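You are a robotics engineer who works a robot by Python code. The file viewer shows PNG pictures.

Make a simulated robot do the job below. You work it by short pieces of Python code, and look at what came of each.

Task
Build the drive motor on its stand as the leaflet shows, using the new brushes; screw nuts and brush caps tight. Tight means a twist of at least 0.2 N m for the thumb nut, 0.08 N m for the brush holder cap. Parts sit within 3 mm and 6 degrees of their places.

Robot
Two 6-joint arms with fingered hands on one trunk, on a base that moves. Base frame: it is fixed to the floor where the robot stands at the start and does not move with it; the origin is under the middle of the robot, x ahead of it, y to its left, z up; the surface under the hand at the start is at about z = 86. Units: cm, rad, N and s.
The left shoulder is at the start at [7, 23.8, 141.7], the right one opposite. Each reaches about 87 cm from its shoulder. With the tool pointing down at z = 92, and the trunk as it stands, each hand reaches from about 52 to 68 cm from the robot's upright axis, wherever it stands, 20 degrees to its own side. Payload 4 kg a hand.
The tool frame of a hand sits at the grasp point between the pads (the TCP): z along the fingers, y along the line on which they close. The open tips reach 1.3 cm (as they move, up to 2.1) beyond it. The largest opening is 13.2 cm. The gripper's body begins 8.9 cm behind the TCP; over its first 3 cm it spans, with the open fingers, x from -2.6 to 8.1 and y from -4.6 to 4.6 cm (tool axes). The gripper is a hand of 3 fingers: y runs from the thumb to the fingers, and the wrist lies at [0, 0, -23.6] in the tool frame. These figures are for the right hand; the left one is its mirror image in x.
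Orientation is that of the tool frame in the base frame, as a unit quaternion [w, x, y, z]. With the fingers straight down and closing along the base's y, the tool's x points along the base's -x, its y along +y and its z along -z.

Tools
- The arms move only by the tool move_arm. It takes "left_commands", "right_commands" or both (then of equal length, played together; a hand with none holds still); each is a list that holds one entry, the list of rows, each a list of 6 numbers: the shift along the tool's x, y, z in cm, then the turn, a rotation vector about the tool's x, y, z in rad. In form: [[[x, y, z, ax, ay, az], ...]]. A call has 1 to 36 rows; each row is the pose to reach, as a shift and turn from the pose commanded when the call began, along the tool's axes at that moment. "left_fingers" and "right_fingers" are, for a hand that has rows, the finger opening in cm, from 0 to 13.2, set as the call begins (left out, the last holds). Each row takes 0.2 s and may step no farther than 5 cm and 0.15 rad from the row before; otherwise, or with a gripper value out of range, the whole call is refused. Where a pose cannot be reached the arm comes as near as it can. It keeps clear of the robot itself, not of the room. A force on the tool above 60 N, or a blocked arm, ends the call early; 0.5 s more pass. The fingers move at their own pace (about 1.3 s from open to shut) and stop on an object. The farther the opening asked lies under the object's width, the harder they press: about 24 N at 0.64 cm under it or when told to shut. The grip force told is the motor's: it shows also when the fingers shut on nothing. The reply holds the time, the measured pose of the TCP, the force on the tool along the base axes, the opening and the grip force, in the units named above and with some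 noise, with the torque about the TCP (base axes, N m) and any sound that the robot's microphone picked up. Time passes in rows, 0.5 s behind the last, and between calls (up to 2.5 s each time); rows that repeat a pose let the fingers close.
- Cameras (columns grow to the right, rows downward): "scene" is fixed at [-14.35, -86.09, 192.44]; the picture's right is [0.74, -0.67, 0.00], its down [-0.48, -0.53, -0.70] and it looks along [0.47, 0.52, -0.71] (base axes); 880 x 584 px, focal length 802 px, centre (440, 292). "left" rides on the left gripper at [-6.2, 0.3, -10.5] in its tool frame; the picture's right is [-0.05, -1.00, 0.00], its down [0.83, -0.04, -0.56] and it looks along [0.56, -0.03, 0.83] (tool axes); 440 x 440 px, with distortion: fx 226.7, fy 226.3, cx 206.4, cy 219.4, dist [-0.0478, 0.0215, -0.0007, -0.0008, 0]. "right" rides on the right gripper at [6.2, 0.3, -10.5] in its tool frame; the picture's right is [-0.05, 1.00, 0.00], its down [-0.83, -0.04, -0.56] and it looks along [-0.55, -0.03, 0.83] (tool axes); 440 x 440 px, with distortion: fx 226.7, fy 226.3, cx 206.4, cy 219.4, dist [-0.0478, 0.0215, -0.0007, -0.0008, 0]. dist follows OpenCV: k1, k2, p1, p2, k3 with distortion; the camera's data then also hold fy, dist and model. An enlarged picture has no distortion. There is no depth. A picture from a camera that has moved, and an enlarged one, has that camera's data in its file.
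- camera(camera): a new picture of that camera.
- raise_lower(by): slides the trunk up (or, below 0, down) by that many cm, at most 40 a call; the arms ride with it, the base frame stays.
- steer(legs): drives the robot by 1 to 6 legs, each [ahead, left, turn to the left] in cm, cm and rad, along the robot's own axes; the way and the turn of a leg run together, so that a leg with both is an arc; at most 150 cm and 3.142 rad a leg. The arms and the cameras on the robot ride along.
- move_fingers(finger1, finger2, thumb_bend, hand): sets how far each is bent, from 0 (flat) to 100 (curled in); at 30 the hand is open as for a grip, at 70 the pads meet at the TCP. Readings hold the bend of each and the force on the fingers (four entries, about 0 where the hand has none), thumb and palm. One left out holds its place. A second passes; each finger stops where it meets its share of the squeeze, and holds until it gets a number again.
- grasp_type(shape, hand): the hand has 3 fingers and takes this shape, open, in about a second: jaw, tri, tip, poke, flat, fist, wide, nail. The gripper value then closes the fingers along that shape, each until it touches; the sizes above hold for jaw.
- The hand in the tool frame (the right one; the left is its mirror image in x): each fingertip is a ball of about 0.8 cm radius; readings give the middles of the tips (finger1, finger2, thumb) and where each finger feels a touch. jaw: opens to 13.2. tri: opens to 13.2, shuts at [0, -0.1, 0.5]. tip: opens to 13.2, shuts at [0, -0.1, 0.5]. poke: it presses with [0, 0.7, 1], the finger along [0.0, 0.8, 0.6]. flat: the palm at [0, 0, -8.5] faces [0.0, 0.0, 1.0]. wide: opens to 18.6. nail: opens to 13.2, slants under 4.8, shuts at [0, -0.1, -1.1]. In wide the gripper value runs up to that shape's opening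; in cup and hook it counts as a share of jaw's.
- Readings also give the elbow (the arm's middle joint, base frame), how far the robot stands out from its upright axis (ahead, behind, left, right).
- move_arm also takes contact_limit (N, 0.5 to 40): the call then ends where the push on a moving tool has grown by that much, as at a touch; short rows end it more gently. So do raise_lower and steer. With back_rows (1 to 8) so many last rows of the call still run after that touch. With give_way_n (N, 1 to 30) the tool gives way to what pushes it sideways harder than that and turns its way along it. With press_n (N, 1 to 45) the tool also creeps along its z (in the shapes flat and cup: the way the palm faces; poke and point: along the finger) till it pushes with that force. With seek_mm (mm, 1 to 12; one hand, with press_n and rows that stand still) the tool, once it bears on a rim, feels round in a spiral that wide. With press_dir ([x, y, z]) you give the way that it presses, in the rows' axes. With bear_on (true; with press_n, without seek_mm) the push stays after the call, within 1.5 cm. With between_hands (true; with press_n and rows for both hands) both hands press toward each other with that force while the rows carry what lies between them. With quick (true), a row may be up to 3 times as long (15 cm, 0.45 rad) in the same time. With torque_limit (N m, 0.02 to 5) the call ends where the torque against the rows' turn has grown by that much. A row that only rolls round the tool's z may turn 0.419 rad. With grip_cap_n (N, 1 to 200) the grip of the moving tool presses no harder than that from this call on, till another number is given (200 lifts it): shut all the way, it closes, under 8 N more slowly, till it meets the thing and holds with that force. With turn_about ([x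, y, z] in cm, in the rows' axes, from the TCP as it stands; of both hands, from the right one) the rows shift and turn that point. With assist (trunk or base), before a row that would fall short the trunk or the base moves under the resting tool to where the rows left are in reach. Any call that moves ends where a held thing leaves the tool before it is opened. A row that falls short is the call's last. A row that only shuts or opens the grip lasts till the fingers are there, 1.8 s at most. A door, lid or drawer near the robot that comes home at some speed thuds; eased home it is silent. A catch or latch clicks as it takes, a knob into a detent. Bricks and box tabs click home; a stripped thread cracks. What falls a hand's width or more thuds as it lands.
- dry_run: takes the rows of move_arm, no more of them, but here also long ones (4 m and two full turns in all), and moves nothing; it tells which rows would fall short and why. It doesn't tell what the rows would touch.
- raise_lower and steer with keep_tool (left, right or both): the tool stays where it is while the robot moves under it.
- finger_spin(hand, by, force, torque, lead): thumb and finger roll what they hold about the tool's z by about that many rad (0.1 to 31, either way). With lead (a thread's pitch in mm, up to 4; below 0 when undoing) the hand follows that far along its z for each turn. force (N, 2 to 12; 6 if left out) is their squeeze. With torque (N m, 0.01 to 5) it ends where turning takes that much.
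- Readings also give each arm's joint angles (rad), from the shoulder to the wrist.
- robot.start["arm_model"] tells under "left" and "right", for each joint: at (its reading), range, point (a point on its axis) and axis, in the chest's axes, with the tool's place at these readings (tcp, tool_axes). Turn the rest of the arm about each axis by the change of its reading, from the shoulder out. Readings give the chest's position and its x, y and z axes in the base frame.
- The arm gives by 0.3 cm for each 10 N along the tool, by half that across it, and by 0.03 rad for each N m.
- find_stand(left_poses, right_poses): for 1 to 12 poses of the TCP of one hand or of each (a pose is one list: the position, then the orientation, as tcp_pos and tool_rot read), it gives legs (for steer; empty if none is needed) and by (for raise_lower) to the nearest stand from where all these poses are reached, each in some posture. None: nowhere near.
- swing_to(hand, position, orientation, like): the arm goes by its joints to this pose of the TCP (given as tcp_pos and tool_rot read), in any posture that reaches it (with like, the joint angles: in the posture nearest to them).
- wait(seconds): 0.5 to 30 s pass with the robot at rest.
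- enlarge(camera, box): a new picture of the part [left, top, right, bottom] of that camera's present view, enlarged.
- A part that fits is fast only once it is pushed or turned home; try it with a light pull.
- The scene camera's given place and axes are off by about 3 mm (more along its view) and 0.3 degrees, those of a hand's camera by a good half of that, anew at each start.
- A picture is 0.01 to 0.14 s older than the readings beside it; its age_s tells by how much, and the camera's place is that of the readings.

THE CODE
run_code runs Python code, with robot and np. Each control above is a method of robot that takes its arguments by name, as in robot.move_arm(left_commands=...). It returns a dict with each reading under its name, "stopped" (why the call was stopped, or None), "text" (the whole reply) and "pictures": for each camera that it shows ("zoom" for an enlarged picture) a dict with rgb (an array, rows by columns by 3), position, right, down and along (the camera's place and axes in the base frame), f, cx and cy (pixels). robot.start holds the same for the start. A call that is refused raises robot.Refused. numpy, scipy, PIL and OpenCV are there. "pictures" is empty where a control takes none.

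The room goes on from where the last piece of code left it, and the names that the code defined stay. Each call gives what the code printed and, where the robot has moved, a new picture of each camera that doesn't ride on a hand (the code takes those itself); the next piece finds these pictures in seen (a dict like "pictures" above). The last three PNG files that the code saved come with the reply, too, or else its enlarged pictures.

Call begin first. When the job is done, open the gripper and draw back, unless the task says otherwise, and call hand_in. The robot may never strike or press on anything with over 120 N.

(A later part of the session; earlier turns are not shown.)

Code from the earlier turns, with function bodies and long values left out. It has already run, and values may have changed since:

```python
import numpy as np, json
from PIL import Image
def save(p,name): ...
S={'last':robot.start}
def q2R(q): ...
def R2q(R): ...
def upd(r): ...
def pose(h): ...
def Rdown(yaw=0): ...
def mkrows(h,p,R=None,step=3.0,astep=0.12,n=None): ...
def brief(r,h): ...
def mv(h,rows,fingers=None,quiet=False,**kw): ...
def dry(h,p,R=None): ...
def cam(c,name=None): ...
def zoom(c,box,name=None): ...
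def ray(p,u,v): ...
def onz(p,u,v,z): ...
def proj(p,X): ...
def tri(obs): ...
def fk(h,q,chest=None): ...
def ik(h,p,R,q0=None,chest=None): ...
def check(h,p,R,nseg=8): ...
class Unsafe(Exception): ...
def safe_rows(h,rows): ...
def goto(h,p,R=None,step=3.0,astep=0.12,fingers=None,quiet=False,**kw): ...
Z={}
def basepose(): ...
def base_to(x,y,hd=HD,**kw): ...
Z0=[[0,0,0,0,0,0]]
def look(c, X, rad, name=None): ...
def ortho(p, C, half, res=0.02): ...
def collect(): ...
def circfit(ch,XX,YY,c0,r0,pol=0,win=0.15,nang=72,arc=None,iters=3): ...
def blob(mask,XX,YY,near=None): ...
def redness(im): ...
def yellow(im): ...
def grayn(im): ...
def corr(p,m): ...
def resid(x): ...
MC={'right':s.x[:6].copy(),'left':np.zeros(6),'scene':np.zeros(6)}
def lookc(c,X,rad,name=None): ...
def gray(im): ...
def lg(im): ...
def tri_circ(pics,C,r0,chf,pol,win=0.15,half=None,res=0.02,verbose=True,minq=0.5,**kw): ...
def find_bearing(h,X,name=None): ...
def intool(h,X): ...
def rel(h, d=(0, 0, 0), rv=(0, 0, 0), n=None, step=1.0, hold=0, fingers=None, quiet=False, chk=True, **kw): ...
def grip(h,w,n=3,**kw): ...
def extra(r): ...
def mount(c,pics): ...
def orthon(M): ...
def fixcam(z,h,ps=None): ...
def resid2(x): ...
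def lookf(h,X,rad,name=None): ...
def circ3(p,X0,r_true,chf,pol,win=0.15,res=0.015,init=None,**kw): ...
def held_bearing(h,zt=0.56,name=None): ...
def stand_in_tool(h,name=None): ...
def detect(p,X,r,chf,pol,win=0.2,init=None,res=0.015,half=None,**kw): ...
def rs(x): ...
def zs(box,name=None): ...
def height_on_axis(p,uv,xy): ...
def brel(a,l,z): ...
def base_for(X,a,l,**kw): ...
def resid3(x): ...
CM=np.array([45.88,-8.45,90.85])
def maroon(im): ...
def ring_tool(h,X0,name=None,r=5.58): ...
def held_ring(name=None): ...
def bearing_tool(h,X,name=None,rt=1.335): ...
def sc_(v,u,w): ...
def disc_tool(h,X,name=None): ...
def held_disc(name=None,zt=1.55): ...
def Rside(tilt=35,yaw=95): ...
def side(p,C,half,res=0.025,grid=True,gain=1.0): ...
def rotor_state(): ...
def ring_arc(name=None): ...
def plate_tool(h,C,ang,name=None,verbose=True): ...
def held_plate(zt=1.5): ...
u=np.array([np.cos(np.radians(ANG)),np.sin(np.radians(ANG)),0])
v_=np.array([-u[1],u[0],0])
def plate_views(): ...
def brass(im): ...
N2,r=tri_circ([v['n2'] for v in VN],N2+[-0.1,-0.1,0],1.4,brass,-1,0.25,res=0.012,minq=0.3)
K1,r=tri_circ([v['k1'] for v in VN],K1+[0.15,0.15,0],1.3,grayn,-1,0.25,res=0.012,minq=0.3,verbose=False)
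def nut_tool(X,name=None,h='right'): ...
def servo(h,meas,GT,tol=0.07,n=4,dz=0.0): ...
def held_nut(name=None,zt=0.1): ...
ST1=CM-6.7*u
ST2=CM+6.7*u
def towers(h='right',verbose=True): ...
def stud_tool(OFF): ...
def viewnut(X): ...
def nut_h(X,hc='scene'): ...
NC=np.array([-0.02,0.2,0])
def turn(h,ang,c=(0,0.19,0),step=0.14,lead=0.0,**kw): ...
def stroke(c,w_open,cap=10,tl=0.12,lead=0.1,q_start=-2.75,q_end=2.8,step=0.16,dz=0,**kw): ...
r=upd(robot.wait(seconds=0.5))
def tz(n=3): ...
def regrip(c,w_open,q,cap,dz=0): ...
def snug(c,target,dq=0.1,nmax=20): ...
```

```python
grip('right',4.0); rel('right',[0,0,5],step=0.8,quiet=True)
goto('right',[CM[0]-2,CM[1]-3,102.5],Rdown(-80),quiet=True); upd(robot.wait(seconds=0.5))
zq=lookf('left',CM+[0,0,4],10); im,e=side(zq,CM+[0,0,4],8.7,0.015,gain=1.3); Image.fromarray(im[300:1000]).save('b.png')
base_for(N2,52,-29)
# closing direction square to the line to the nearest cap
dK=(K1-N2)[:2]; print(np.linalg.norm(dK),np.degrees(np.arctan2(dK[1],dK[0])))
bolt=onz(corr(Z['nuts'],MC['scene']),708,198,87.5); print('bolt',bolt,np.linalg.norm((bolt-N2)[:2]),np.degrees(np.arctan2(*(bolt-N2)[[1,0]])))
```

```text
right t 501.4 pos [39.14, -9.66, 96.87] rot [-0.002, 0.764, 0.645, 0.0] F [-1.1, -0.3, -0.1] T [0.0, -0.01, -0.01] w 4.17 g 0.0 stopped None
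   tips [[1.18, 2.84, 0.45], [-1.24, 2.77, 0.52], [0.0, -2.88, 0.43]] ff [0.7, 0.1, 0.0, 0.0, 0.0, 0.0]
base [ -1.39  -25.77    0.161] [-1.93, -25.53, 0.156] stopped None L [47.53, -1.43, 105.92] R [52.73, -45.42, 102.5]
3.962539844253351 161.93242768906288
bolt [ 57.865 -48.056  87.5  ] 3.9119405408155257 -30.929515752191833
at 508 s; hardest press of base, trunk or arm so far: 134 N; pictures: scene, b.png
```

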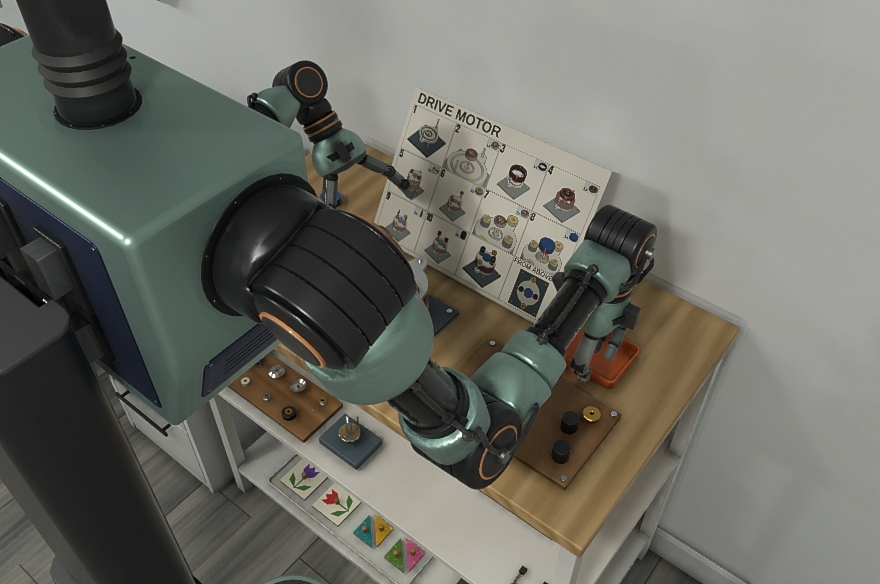

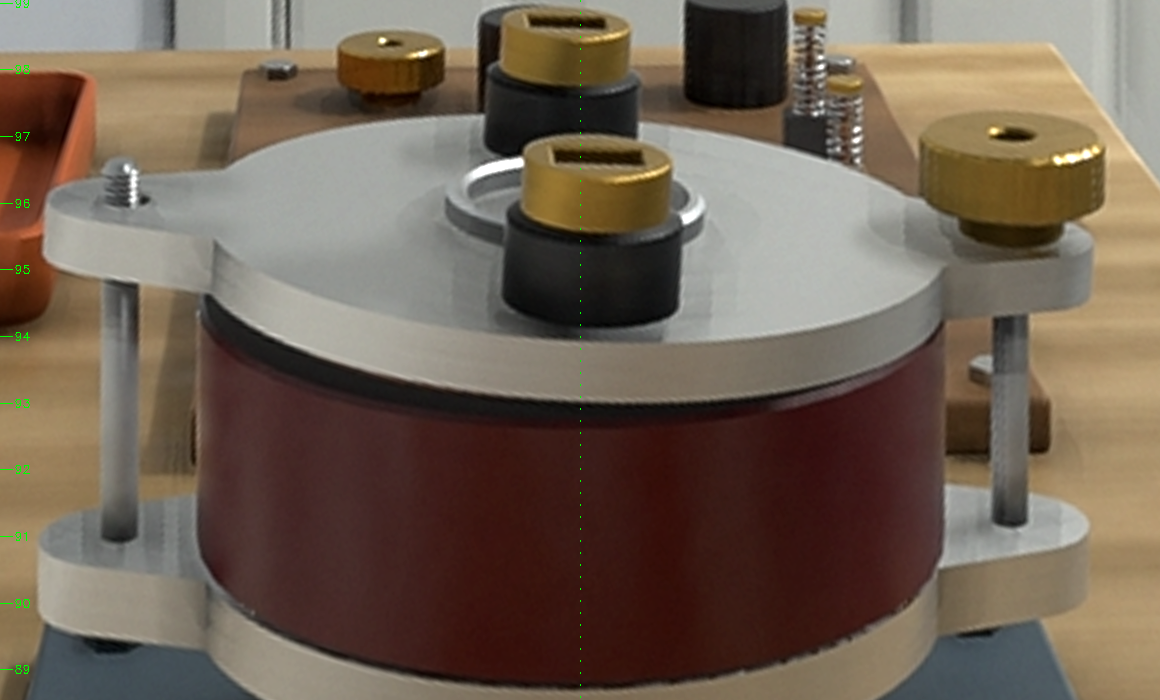

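```python
base_for(CM,52,-27)
NT1=np.array([39.3,-9.55,96.85])
goto('right',NT1-Rdown(-140)@NC+[0,0,3.5],Rdown(-140),step=1.0,quiet=True); upd(robot.wait(seconds=0.5))
def nut_tool(X,name=None,h='right'):
    z=lookf(h,X,2.4,name); c,c3,r,q=circ3(z,X,1.36,brass,-1,0.3,res=0.012)
    print('nut',c,intool(h,c),'by size',intool(h,c3),'r %.3f q %.2f'%(r,q)); return intool(h,c),intool(h,c)
servo('right',lambda:nut_tool(NT1),NC)
p,R=pose('right'); r=rel('right',[0,0,97.6-p[2]],step=0.3,contact_limit=2.5)
servo('right',lambda:nut_tool(NT1),NC)
p,R=pose('right'); r=rel('right',[0,0,97.0-p[2]],step=0.1,contact_limit=2.5)
nut_tool(NT1)
def whole(name='b.png'):
    zq=lookf('left',CM+[0,0,4],10); im,e=side(zq,CM+[0,0,4],8.7,0.015,gain=1.3); Image.fromarray(im[250:950]).save(name)
whole()
```

```text
base [-9.56  9.44  0.16] [-9.99, 9.77, 0.165] stopped None L [39.11, 33.66, 106.03] R [44.52, -10.5, 102.6]
nut [39.489 -9.42  96.85 ] [0.032 0.438 3.531] by size [-0.028  0.44   3.669] r 1.347 q 0.99
nut [39.36  -9.503 96.85 ] [-0.081  0.304  3.57 ] by size [-0.118  0.305  3.653] r 1.352 q 0.99
nut [39.451 -9.403 96.85 ] [0.046 0.216 3.45 ] by size [-0.037  0.216  3.641] r 1.342 q 0.99
right t 516.6 pos [39.14, -9.29, 97.63] rot [0.0, 0.939, 0.343, 0.001] F [1.0, -0.1, 0.4] T [-0.02, 0.03, 0.01] w 4.12 g 0.0 stopped None
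nut [39.422 -9.428 96.85 ] [0.126 0.287 0.78 ] by size [0.048 0.288 0.926] r 1.343 q 0.97
nut [39.45  -9.456 96.85 ] [-0.051  0.214  0.9  ] by size [-0.068  0.214  0.931] r 1.356 q 0.93
right t 518.9 pos [39.32, -9.36, 97.01] rot [0.0, 0.939, 0.343, 0.001] F [0.7, 0.6, -0.3] T [0.03, -0.01, 0.01] w 4.12 g 0.1 stopped None
nut [39.429 -9.487 96.85 ] [0.002 0.167 0.16 ] by size [-0.057  0.167  0.262] r 1.347 q 0.94
at 519 s; hardest press of base, trunk or arm so far: 134 N; pictures: scene, b.png
```

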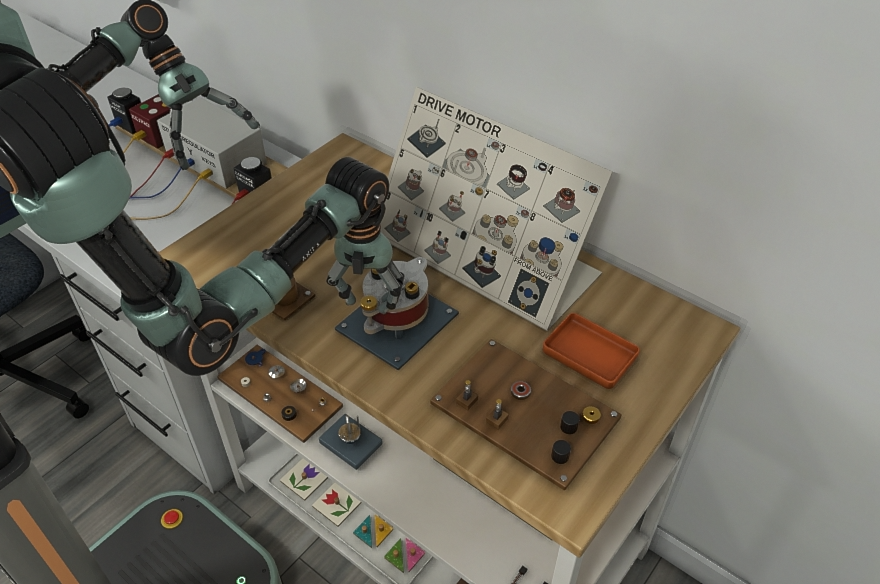

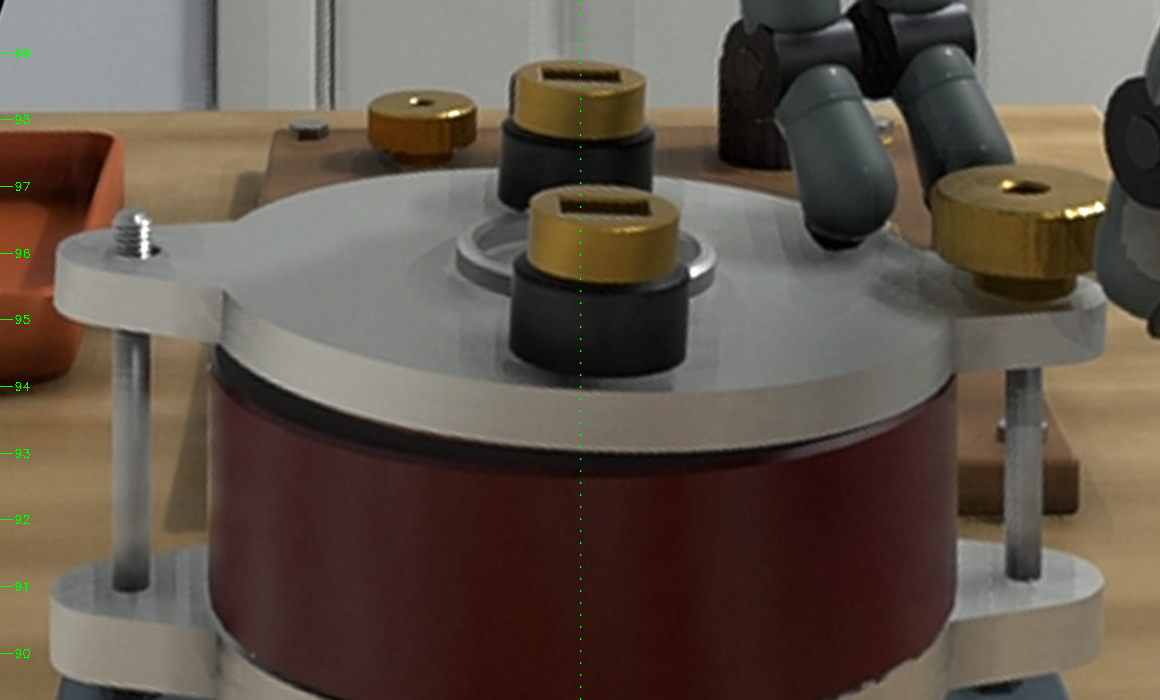

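```python
grip('right',0,n=4,grip_cap_n=16)
ims=[]
for i in range(3):
    r=turn('right',-1.1,NC,step=0.08,lead=0.1); 
    zq=lookf('left',CM+[0,0,4],10); im,e=side(zq,CM+[0,0,4],8.7,0.015,gain=1.3); ims.append(im[400:750])
Image.fromarray(np.vstack(ims)).save('b.png')
```

```text
right t 520.7 pos [39.36, -9.36, 96.98] rot [0.0, 0.94, 0.342, 0.002] F [1.2, -0.3, -0.2] T [0.02, 0.0, -0.04] w 2.13 g 11.4 stopped None
   tips [[1.27, 1.53, 0.48], [-1.2, 1.72, 0.49], [-0.03, -1.68, 0.36]] ff [4.3, 5.2, 0.0, 0.0, 9.0, 0.0]
right t 523.9 pos [39.12, -9.3, 96.91] rot [-0.001, 0.623, 0.782, -0.004] F [-4.2, 0.6, -0.5] T [0.04, 0.02, -0.06] w 2.01 g 16.2 stopped None
   wrist turned 1.097 q7 -0.059 ff [6.4, 6.9, 0.0, 0.0, 14.7, 0.0]
right t 527.0 pos [39.36, -9.64, 96.96] rot [-0.002, 0.121, 0.993, 0.001] F [-3.9, 1.1, 1.0] T [0.0, 0.01, -0.06] w 1.98 g 15.7 stopped None
   wrist turned 1.102 q7 -1.161 ff [8.5, 6.9, 0.0, 0.0, 13.7, 0.0]
right t 530.1 pos [39.47, -9.74, 96.98] rot [-0.002, -0.416, 0.909, 0.002] F [-4.5, -2.3, 0.7] T [0.0, 0.04, -0.02] w 1.97 g 16.4 stopped None
   wrist turned 1.103 q7 -2.264 ff [10.0, 7.5, 0.0, 0.1, 13.4, 0.1]
at 531 s; hardest press of base, trunk or arm so far: 134 N; pictures: scene, b.png
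```

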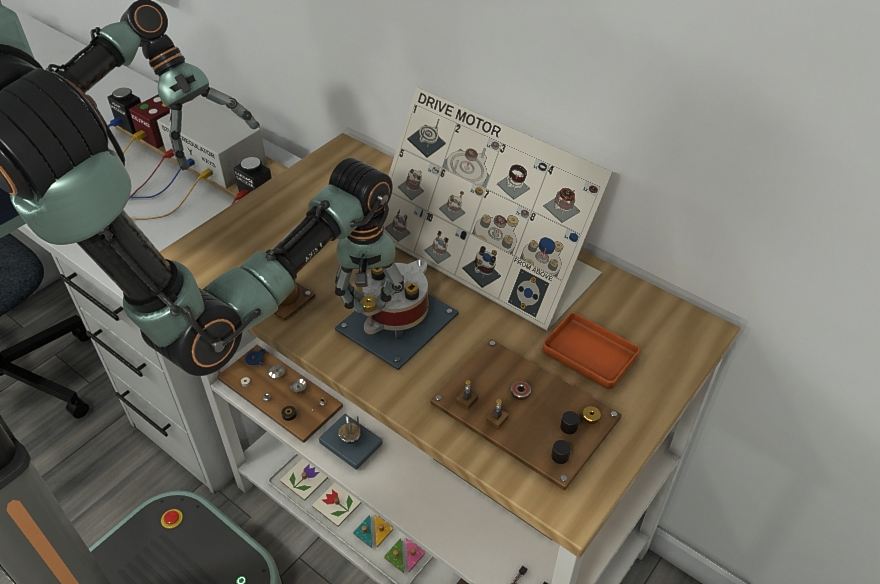

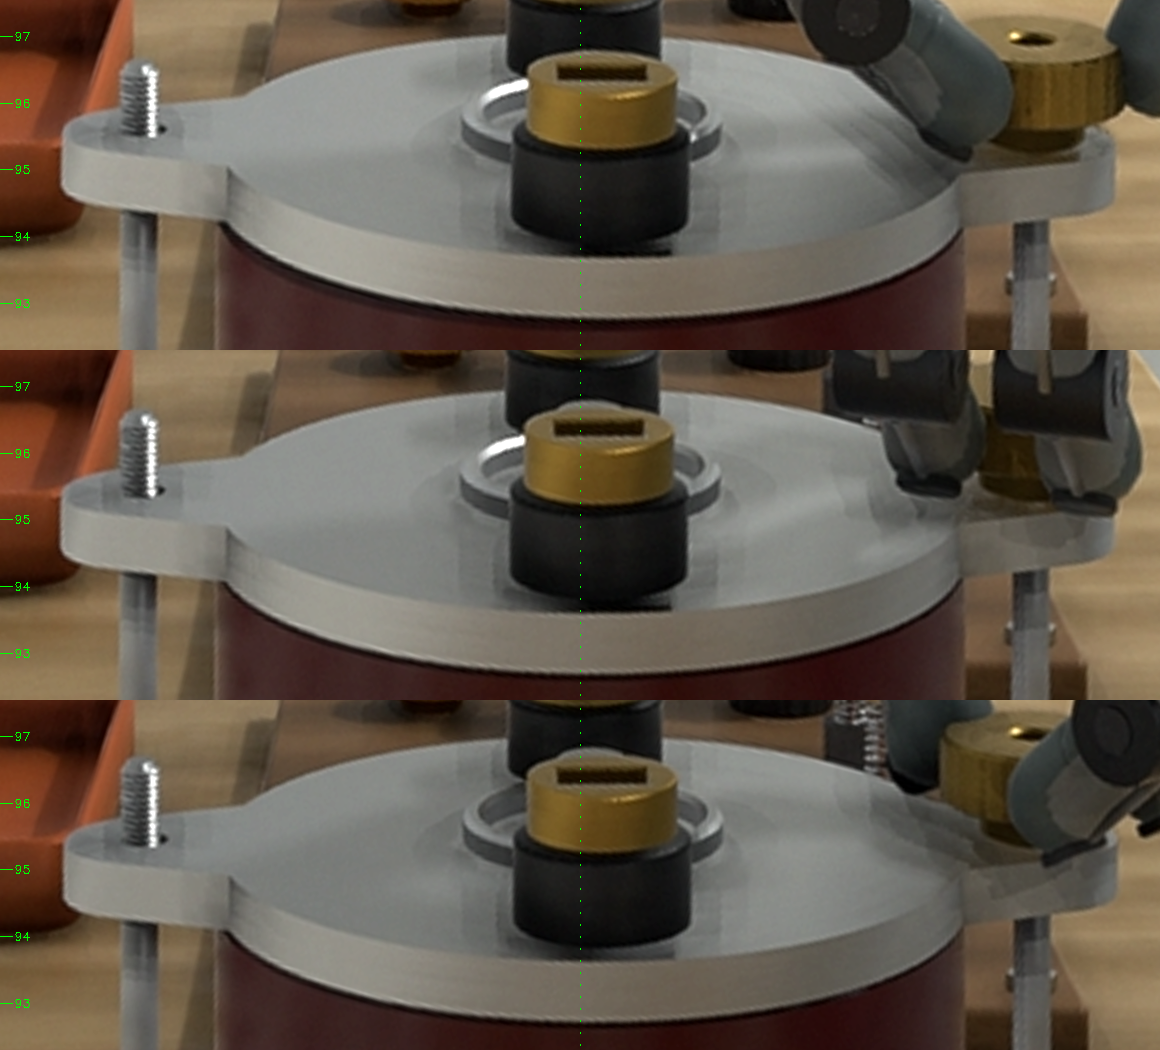

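```python
rel('right',[-0.1,0,0],quiet=True); grip('right',4.0); rel('right',[0,0,5],step=0.8,quiet=True)
goto('right',[CM[0]-2,CM[1]-3,102.5],Rdown(-18),quiet=True)
base_for(N2,52,-29)
GT=np.array([0,0.18,0])
goto('right',N2-Rdown(-18)@GT+[0,0,3.5],Rdown(-18),step=1.5); upd(robot.wait(seconds=0.5))
servo('right',lambda:nut_tool(N2),GT)
p,R=pose('right'); r=rel('right',[0,0,89.4-p[2]],step=0.25,contact_limit=2.5)
servo('right',lambda:nut_tool(N2),GT)
r=rel('right',[0,0,-1.0],step=0.08,contact_limit=2); print(r.get('right_touch'))
nut_tool(N2,'a.png')
```

```text
right t 534.2 pos [39.52, -9.63, 96.79] rot [0.0, -0.415, 0.91, 0.001] F [-0.2, 0.9, -0.6] T [-0.02, -0.03, -0.02] w 4.08 g 0.0 stopped None
   tips [[1.24, 2.81, 0.51], [-1.17, 2.81, 0.53], [-0.06, -2.9, 0.37]] ff [0.0, 0.1, 0.0, 0.0, 0.0, 0.0]
base [ -1.2   -25.73    0.165] [-1.68, -25.49, 0.158] stopped None L [47.56, -1.31, 105.97] R [52.51, -46.64, 102.42]
right t 543.1 pos [54.41, -46.19, 91.99] rot [-0.002, 0.158, 0.987, -0.002] F [0.0, 0.8, -0.6] T [-0.02, -0.03, 0.0] w 4.08 g 0.1 stopped None
nut [ 54.534 -46.068  88.62 ] [-0.094  0.192  3.379] by size [0.003 0.193 3.162] r 1.382 q 0.83
nut [ 54.535 -46.062  88.62 ] [-0.093  0.198  3.389] by size [0.007 0.198 3.166] r 1.382 q 0.91
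nut [ 54.551 -46.082  88.62 ] [-0.052  0.184  3.489] by size [0.098 0.185 3.151] r 1.394 q 0.93
right t 546.8 pos [54.51, -46.15, 89.52] rot [-0.002, 0.158, 0.987, -0.002] F [0.8, -0.4, 0.7] T [0.02, -0.04, 0.02] w 4.08 g 0.2 stopped None
nut [ 54.495 -45.98   88.62 ] [0.065 0.161 0.899] by size [0.181 0.163 0.681] r 1.387 q 0.78
right t 549.9 pos [54.37, -46.15, 88.74] rot [-0.001, 0.158, 0.987, -0.001] F [0.9, -0.2, 0.4] T [-0.01, -0.01, -0.01] w 4.05 g 0.0 stopped stopped in row 13 (right hand): the force on the tool changed by as much as was asked; the commanded pose now lies on the row's line, as far along as the tool got
   | stopped in row 13 (right hand): the force on the tool changed by as much as was asked; the commanded pose now lies on the row's line, as far along as the tool got
[[0.96, 2.76, 1.6], None, None]
nut [ 54.396 -46.042  88.62 ] [0.009 0.111 0.12 ] by size [ 0.115  0.113 -0.063] r 1.384 q 0.74
at 550 s; hardest press of base, trunk or arm so far: 134 N; pictures: scene, a.png
```

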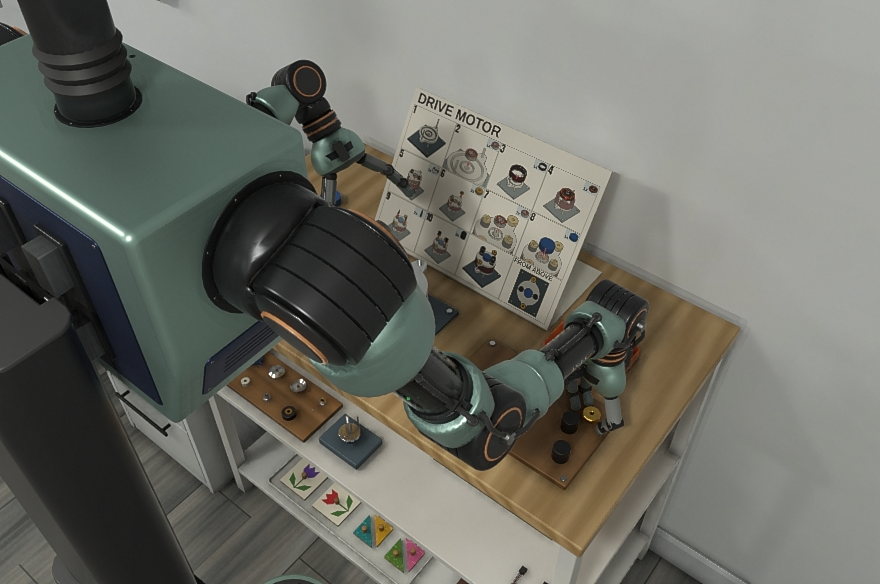

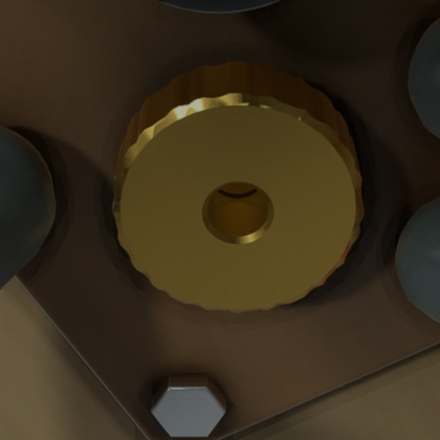

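```python
rel('right',[0,0,0.1],quiet=True)
r=grip('right',0,n=4,grip_cap_n=10); print(r.get('right_touch'))
r=rel('right',[0,0,4],step=0.5); print(r['right_fingertips'],r['right_finger forces'],r.get('right_touch'))
held_nut()
goto('right',[52,-45,102.5],Rdown(9),step=1.5,astep=0.1,quiet=True)
base_for(CM,52,-27)
a,b=held_nut(); NC=np.array([a[0]-0.03,a[1],0])
goto('right',ST2-Rdown(9)@NC+[0,0,5.2],Rdown(9),step=1.0); upd(robot.wait(seconds=0.5))
tw=towers()
z=lookf('right',ST2,3.5,'a.png')
zq=lookf('left',ST2+[0,0,2],6); im,e=side(zq,ST2+[0,0,2],4.5,0.012,gain=1.4); Image.fromarray(im).save('b.png'); print(e)
```

```text
right t 552.1 pos [54.55, -46.24, 88.6] rot [-0.002, 0.158, 0.987, -0.002] F [0.0, -0.1, -1.0] T [0.01, -0.01, -0.01] w 2.12 g 7.0 stopped None
   tips [[1.24, 1.73, 0.52], [-1.23, 1.67, 0.58], [-0.01, -1.87, 0.46]] ff [3.1, 2.6, 0.1, 0.0, 5.6, 0.1]
[[0.85, 1.23, 0.47], [-0.83, 1.23, 0.49], [0.15, -1.24, 0.32]]
right t 554.3 pos [54.55, -46.22, 92.78] rot [-0.002, 0.158, 0.987, -0.002] F [0.7, -0.3, -0.6] T [0.01, 0.0, 0.01] w 2.08 g 6.7 stopped None
[[1.24, 1.73, 0.52], [-1.23, 1.67, 0.58], [-0.01, -1.87, 0.46]] [3.5, 2.6, 0.0, 0.0, 5.7, 0.0] [[0.84, 1.13, 0.5], [-0.78, 1.17, 0.5], [0.05, -1.3, 0.31]]
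nut [ 54.414 -46.064  92.679] [0.177 0.106 0.101] by size [0.133 0.105 0.179] r 1.350 q 0.73
base [-9.8    9.34   0.167] [-10.26, 9.51, 0.166] stopped None L [38.73, 33.86, 106.05] R [43.31, -9.81, 102.4]
nut [ 43.191  -9.702 102.3  ] [0.1   0.126 0.1  ] by size [-0.083  0.122  0.421] r 1.320 q 0.62
right t 560.9 pos [52.47, -7.2, 101.65] rot [0.0, -0.08, 0.997, -0.001] F [0.1, 0.5, -0.2] T [-0.05, -0.03, -0.01] w 2.01 g 7.1 stopped None
tower [45.182 -4.754 97.27 ] [6.801 3.616 4.365] 1.041 1.00
tower [ 46.395 -12.137  97.27 ] [ 6.796 -3.865  4.399] 1.039 1.00
[-0.968 -0.25   0.   ]
at 561 s; hardest press of base, trunk or arm so far: 134 N; pictures: scene, a.png, b.png
```

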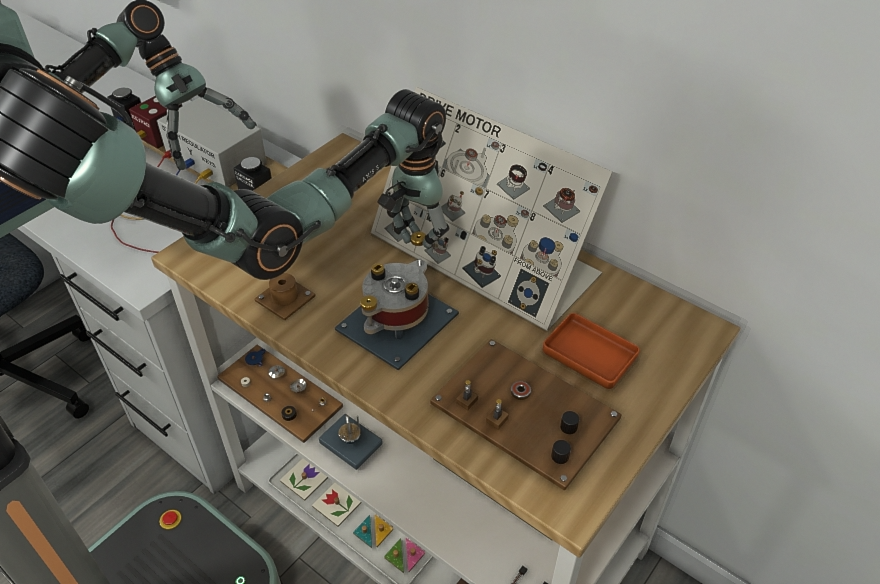

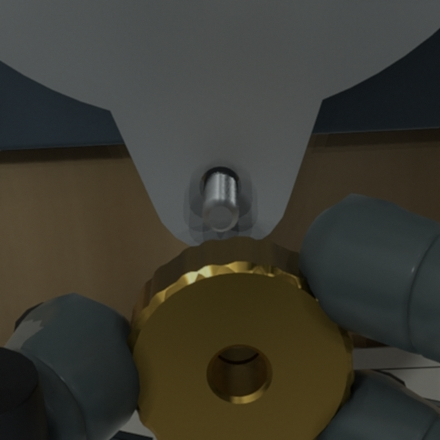

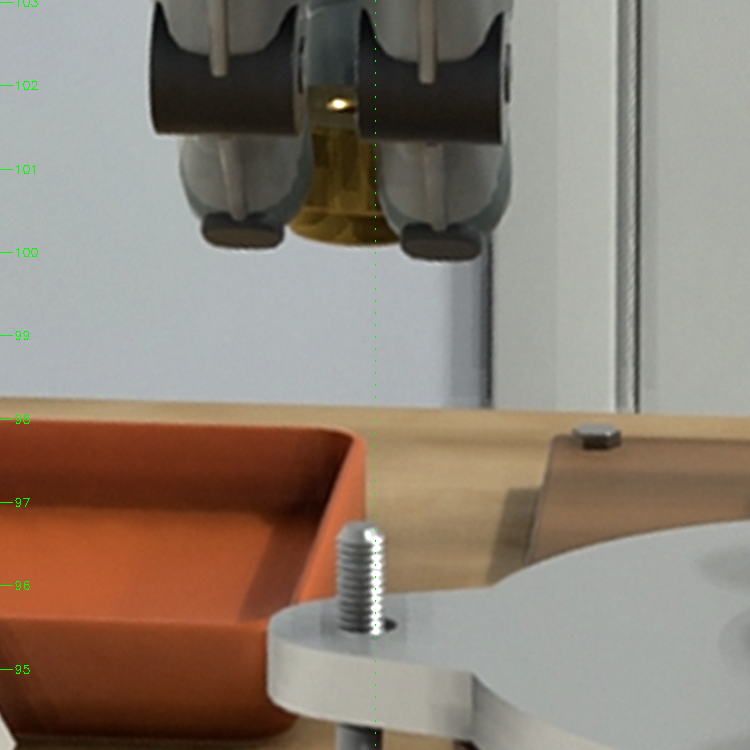

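```python
sp=onz(z,220,216,96.55); tm=(tw[0][0]+tw[1][0])/2; OFF2=sp-tm; print('stud in tool',intool('right',sp),OFF2@u,OFF2@v_)
a,b=held_nut(); s_=intool('right',sp)
NC=np.array([s_[0]-0.04,a[1],0]); print(NC)
p,R=pose('right'); d=s_-NC
rel('right',R@np.array([d[0],d[1],0])+[0,0,-3.0],step=0.5)
servo('right',lambda:stud_tool(OFF2),NC,tol=0.05)
held_nut(); viewnut(ST2)
```

```text
stud in tool [ 0.151 -0.111  5.14 ] 6.6516568940304515 0.03723424186532505
nut [ 52.264  -7.125 101.589] [0.171 0.114 0.099] by size [0.193 0.115 0.06 ] r 1.365 q 0.63
[0.111 0.114 0.   ]
right t 563.3 pos [52.7, -7.46, 98.72] rot [0.002, -0.081, 0.997, -0.002] F [-0.5, 0.6, -1.4] T [0.0, -0.01, 0.0] w 2.01 g 7.1 stopped None
stud in tool [0.215 0.166 2.169] [(np.float64(1.038), 1.0), (np.float64(1.036), 1.0)]
stud in tool [0.152 0.141 2.179] [(np.float64(1.04), 1.0), (np.float64(1.039), 1.0)]
nut [52.46  -7.563 98.629] [0.164 0.115 0.099] by size [0.17  0.115 0.088] r 1.361 q 0.67
at 564 s; hardest press of base, trunk or arm so far: 134 N; pictures: scene, b.png, c.png, a.png
```

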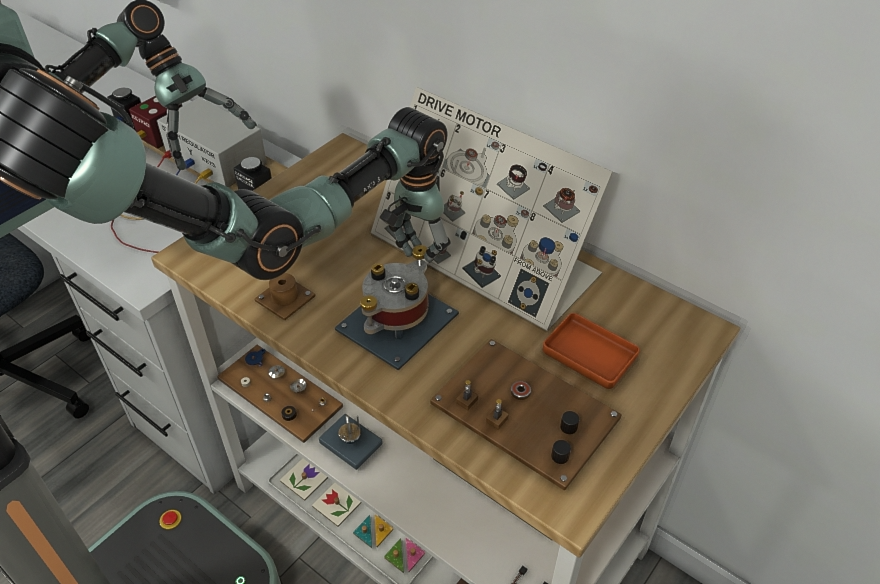

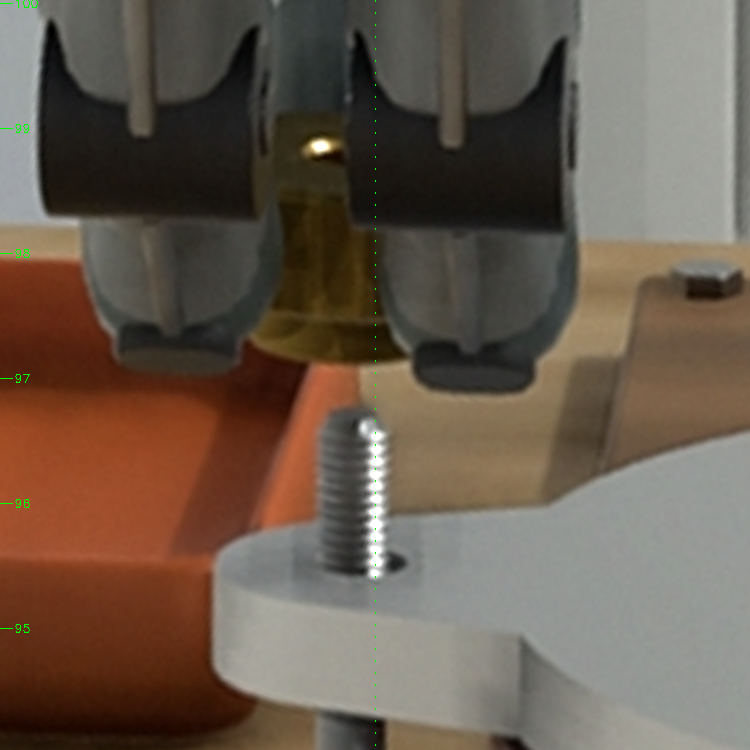

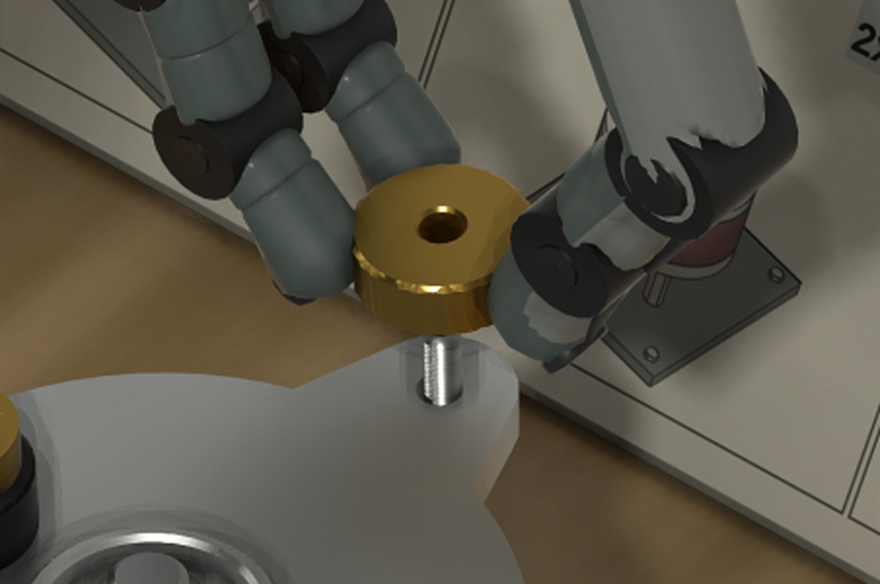

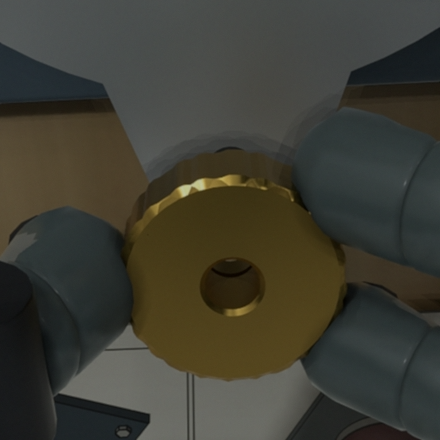

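```python
rel('right',[0,0,-0.1],[0,0.05,0],n=2)
zq=lookf('left',ST2+[0,0,0.5],5); im1,e=side(zq,ST2+[0,0,0.5],3,0.008,gain=1.4)
r=rel('right',[0,0,-1.6],step=0.08,contact_limit=2.5); print(r.get('right_touch'))
viewnut(ST2); Image.fromarray(np.hstack([im1,np.array(Image.open('b.png'))])).save('b.png')
```

```text
right t 564.4 pos [52.6, -7.62, 98.68] rot [-0.023, -0.075, 0.997, -0.004] F [-0.6, 0.0, -1.1] T [0.04, 0.04, 0.0] w 2.01 g 7.3 stopped None
right t 568.5 pos [52.4, -7.63, 97.33] rot [-0.023, -0.075, 0.997, -0.004] F [0.8, -1.6, -0.9] T [0.0, 0.0, -0.01] w 1.99 g 7.0 stopped stopped in row 18 (right hand): the force on the tool changed by as much as was asked; the commanded pose now lies on the row's line, as far along as the tool got
   | stopped in row 18 (right hand): the force on the tool changed by as much as was asked; the commanded pose now lies on the row's line, as far along as the tool got
[[0.75, 1.05, 0.43], [-0.88, 1.21, 0.48], [0.0, -1.27, 0.44]]
at 569 s; hardest press of base, trunk or arm so far: 134 N; pictures: scene, c.png, a.png, b.png
```

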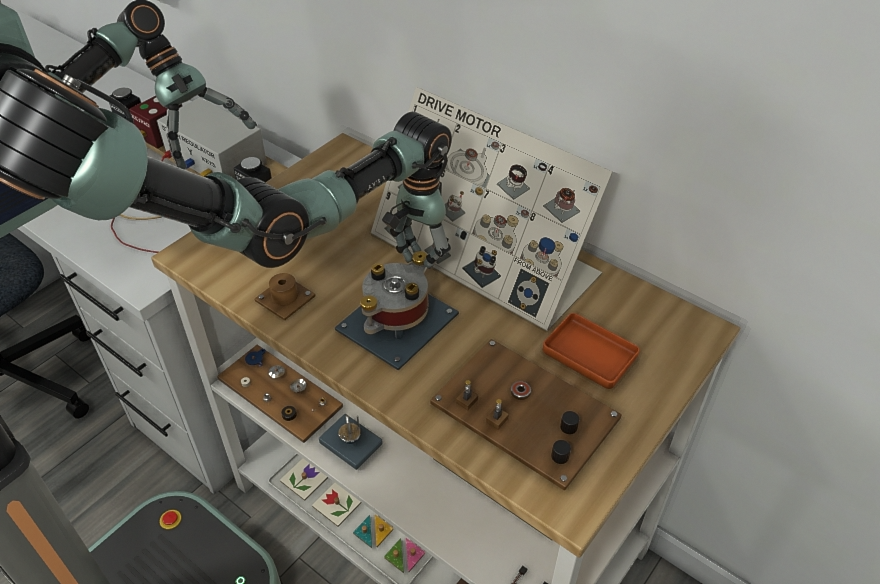

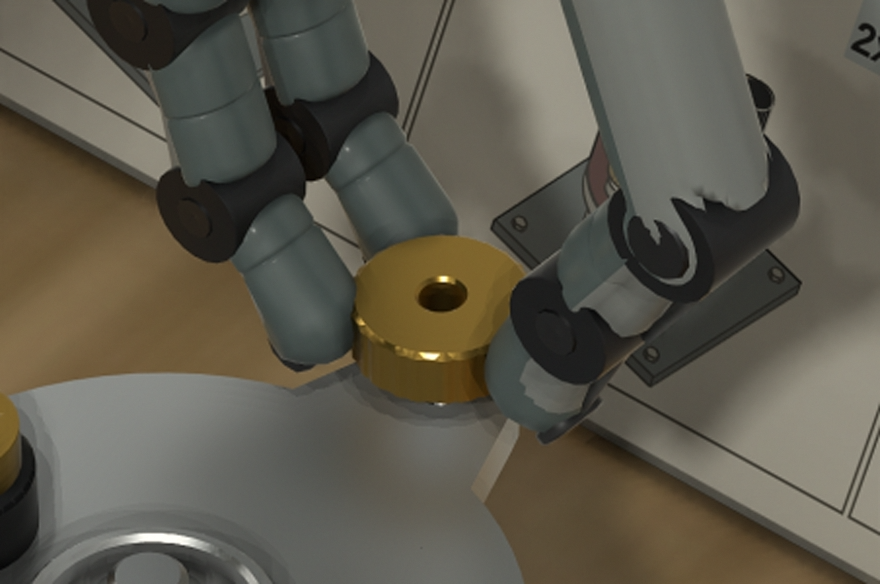

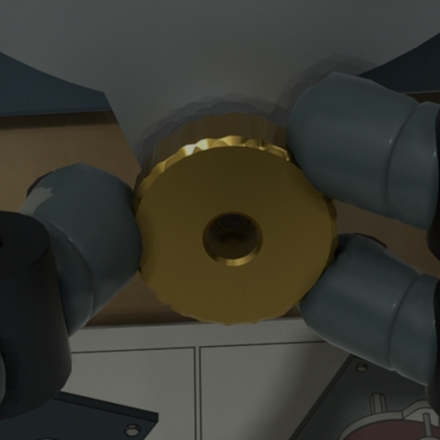

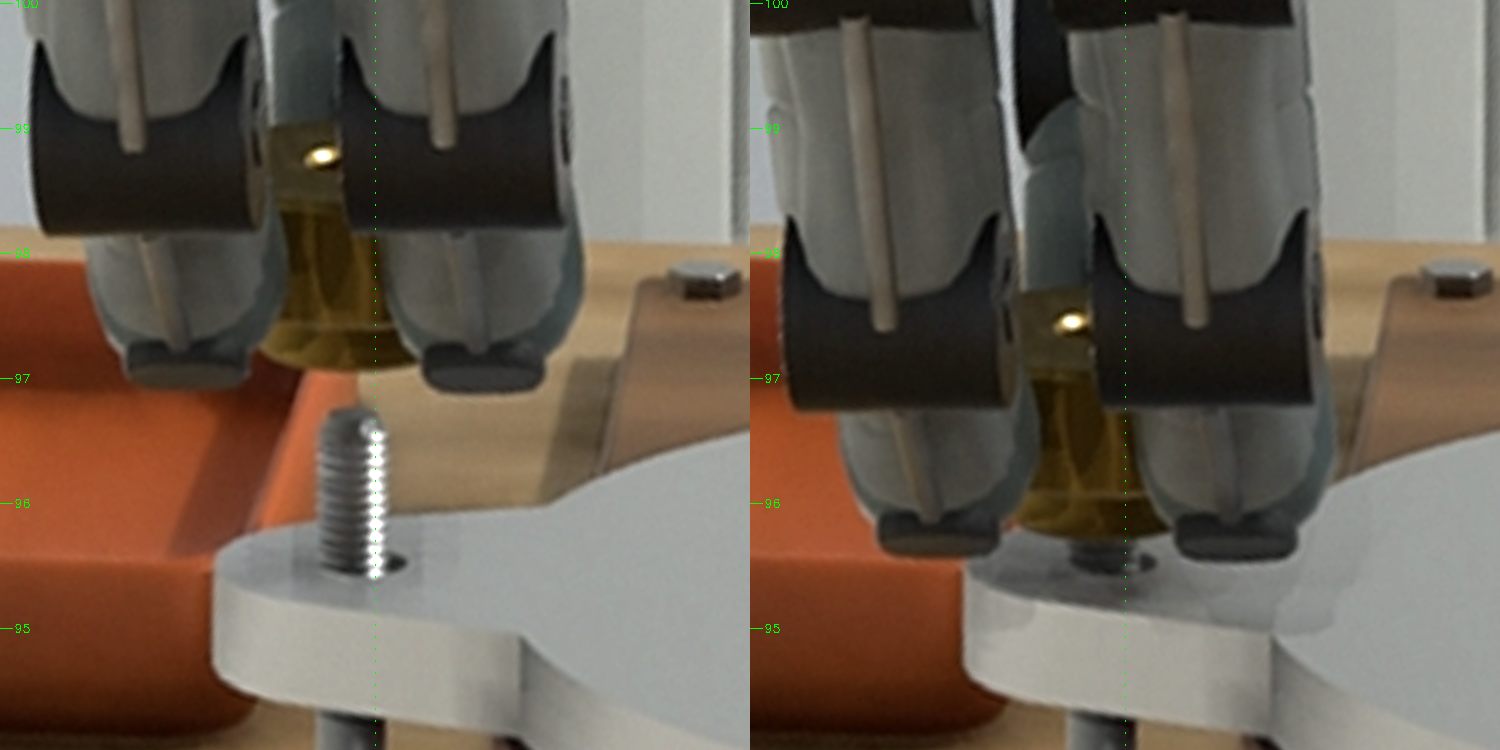

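```python
grip('right',3.6)
NC=np.array([-0.02,0.19,0]); NT2=np.array([52.5,-7.4,97.3])
p,R=pose('right'); goto('right',p+[0,0,0.05],Rdown(9))
servo('right',lambda:nut_tool(NT2),NC,tol=0.06)
r=grip('right',0,n=4,grip_cap_n=10); print(r.get('right_touch'))
r=turn('right',2.0,NC,press_n=3,torque_limit=0.12)
r=turn('right',2.3,NC,lead=0.1,torque_limit=0.12)
viewnut(ST2)
```

```text
right t 570.1 pos [52.37, -7.58, 97.38] rot [-0.023, -0.075, 0.997, -0.004] F [0.4, 0.5, 0.0] T [-0.01, -0.01, 0.02] w 3.71 g 0.1 stopped None
   tips [[1.2, 2.64, 0.58], [-1.26, 2.58, 0.46], [0.08, -2.73, 0.42]] ff [0.0, 0.1, 0.1, 0.0, 0.0, 0.1]
right t 570.9 pos [52.3, -7.57, 97.46] rot [-0.001, -0.083, 0.997, 0.003] F [-0.3, 0.0, 0.0] T [0.0, -0.01, -0.01] w 3.71 g 0.0 stopped None
nut [52.214 -7.514 97.3  ] [0.075 0.068 0.161] by size [-0.032  0.066  0.349] r 1.336 q 0.87
nut [52.389 -7.384 97.3  ] [0.138 0.15  0.101] by size [0.012 0.149 0.325] r 1.332 q 0.79
nut [52.359 -7.476 97.3  ] [-0.033  0.261  0.202] by size [-0.108  0.261  0.332] r 1.343 q 0.86
nut [52.377 -7.474 97.3  ] [-0.059  0.248  0.211] by size [-0.109  0.248  0.299] r 1.349 q 0.89
right t 574.5 pos [52.38, -7.54, 97.35] rot [-0.001, -0.083, 0.997, 0.003] F [-1.2, 0.6, -0.5] T [0.0, 0.01, 0.01] w 1.99 g 7.3 stopped None
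   tips [[1.17, 1.54, 0.53], [-1.23, 1.82, 0.48], [-0.03, -1.87, 0.45]] ff [2.7, 3.4, 0.1, 0.0, 5.9, 0.0]
[[0.82, 1.07, 0.51], [-0.94, 1.17, 0.52], [0.06, -1.2, 0.38]]
right t 578.0 pos [52.44, -7.14, 97.27] rot [0.001, 0.798, 0.603, 0.0] F [3.5, 3.5, 3.5] T [0.0, -0.05, 0.03] w 1.85 g 10.2 stopped None
   wrist turned 2.012 q7 0.405 ff [6.1, 6.2, 0.1, 0.0, 8.5, 0.0]
right t 581.7 pos [52.72, -7.48, 97.22] rot [0.0, 0.877, -0.48, -0.001] F [3.7, -0.8, 4.5] T [0.0, 0.0, 0.05] w 1.84 g 10.4 stopped None
   wrist turned 2.295 q7 2.7 ff [5.3, 5.3, 0.0, 0.1, 10.2, 0.0]
at 582 s; hardest press of base, trunk or arm so far: 134 N; pictures: scene, b.png, c.png, a.png
```

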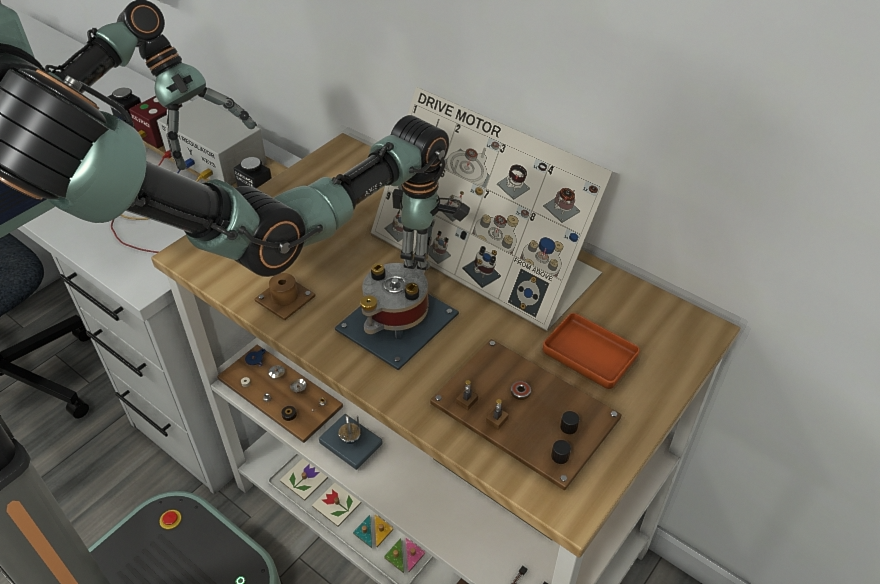

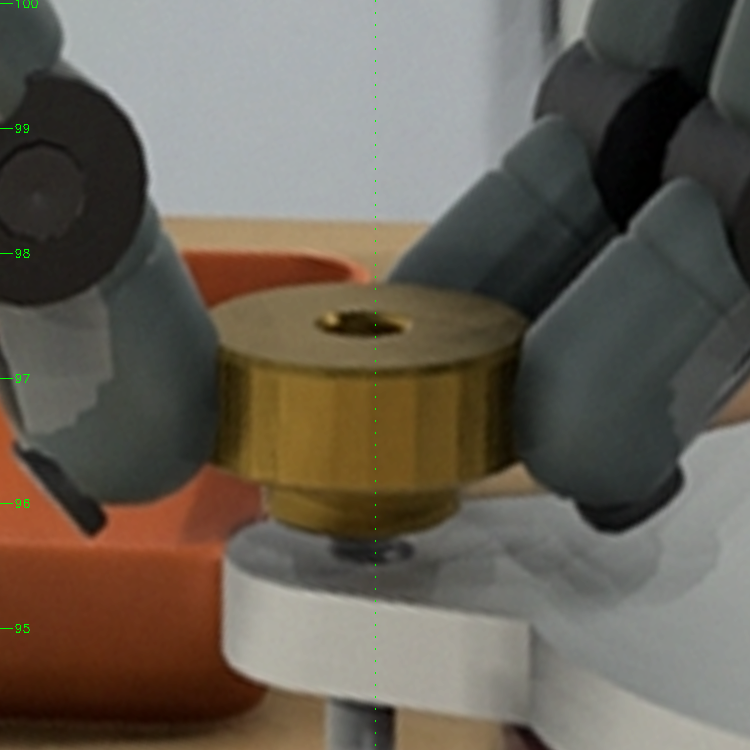

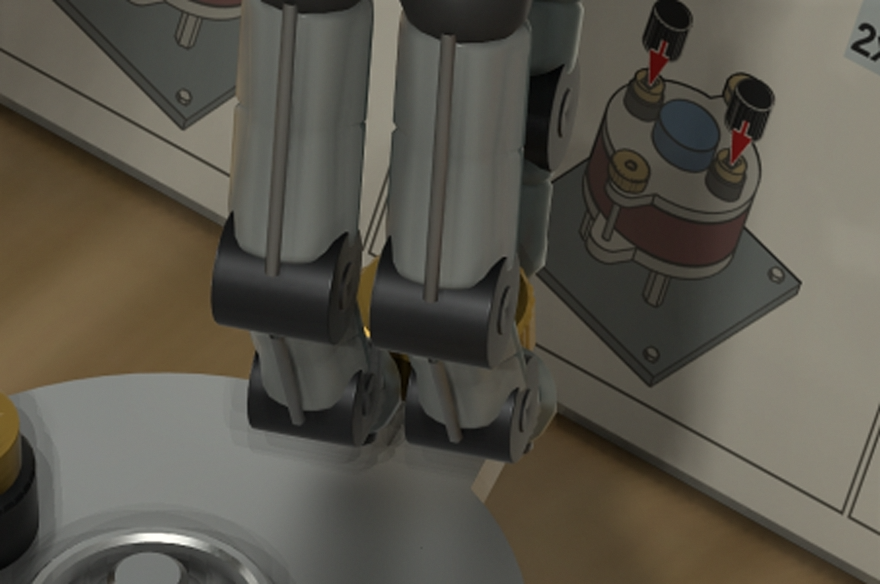

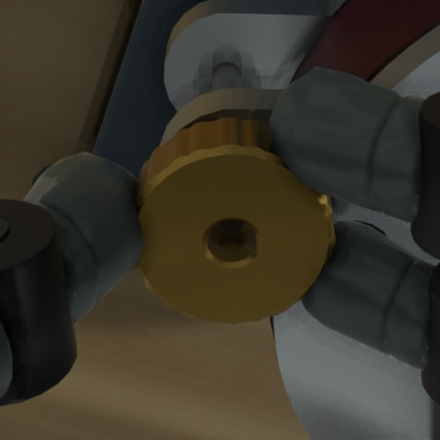

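```python
mv('right',Z0*2,3.5,quiet=True); rel('right',[0.1,0.0,0.05],quiet=True)
for i in range(3):
    r=stroke(NC,3.5)
    if r['stopped']: break
viewnut(ST2); whole('c.png')
```

```text
wrist turned 5.446 q7 -2.751 ff [0.0, 0.0, 0.0, 0.0, 0.0, 0.1]
grip w 1.76 F [0.3, 1.1, 0.2] z [52.73, -7.54, 97.0] [[0.74, 1.21, 0.57], [-0.92, 1.22, 0.5], [0.02, -1.1, 0.36]]
right t 598.2 pos [52.78, -7.25, 97.1] rot [0.002, 0.851, -0.525, -0.001] F [0.5, -2.1, 0.5] T [-0.03, 0.01, 0.07] w 1.75 g 9.8 stopped None
   wrist turned 5.554 q7 2.805 ff [6.6, 4.4, 0.0, 0.0, 9.8, 0.0]
   wrist turned 5.559 q7 -2.756 ff [0.1, 0.0, 0.0, 0.0, 0.0, 0.1]
grip w 1.82 F [1.7, -0.2, -1.1] z [52.63, -7.52, 97.2] [[0.69, 1.2, 0.46], [-0.69, 1.22, 0.53], [-0.03, -1.22, 0.44]]
right t 612.8 pos [52.74, -7.52, 96.98] rot [-0.001, 0.853, -0.523, -0.001] F [2.9, -1.0, -0.1] T [0.01, -0.03, 0.05] w 1.93 g 10.1 stopped None
   wrist turned 5.551 q7 2.8 ff [5.6, 4.9, 0.0, 0.0, 9.6, 0.0]
   wrist turned 5.554 q7 -2.754 ff [0.1, 0.0, 0.0, 0.1, 0.0, 0.0]
grip w 1.99 F [-1.1, -0.6, 0.1] z [52.62, -7.53, 97.06] [[0.79, 1.08, 0.5], [-0.92, 1.13, 0.44], [-0.01, -1.21, 0.38]]
right t 627.7 pos [52.67, -7.32, 96.91] rot [-0.001, 0.852, -0.524, 0.0] F [-0.2, -0.8, 0.1] T [-0.01, 0.01, 0.0] w 1.93 g 6.6 stopped None
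   wrist turned 5.556 q7 2.805 ff [4.0, 4.5, 0.0, 0.0, 7.2, 0.1]
at 628 s; hardest press of base, trunk or arm so far: 134 N; pictures: scene, b.png, a.png, c.png
```

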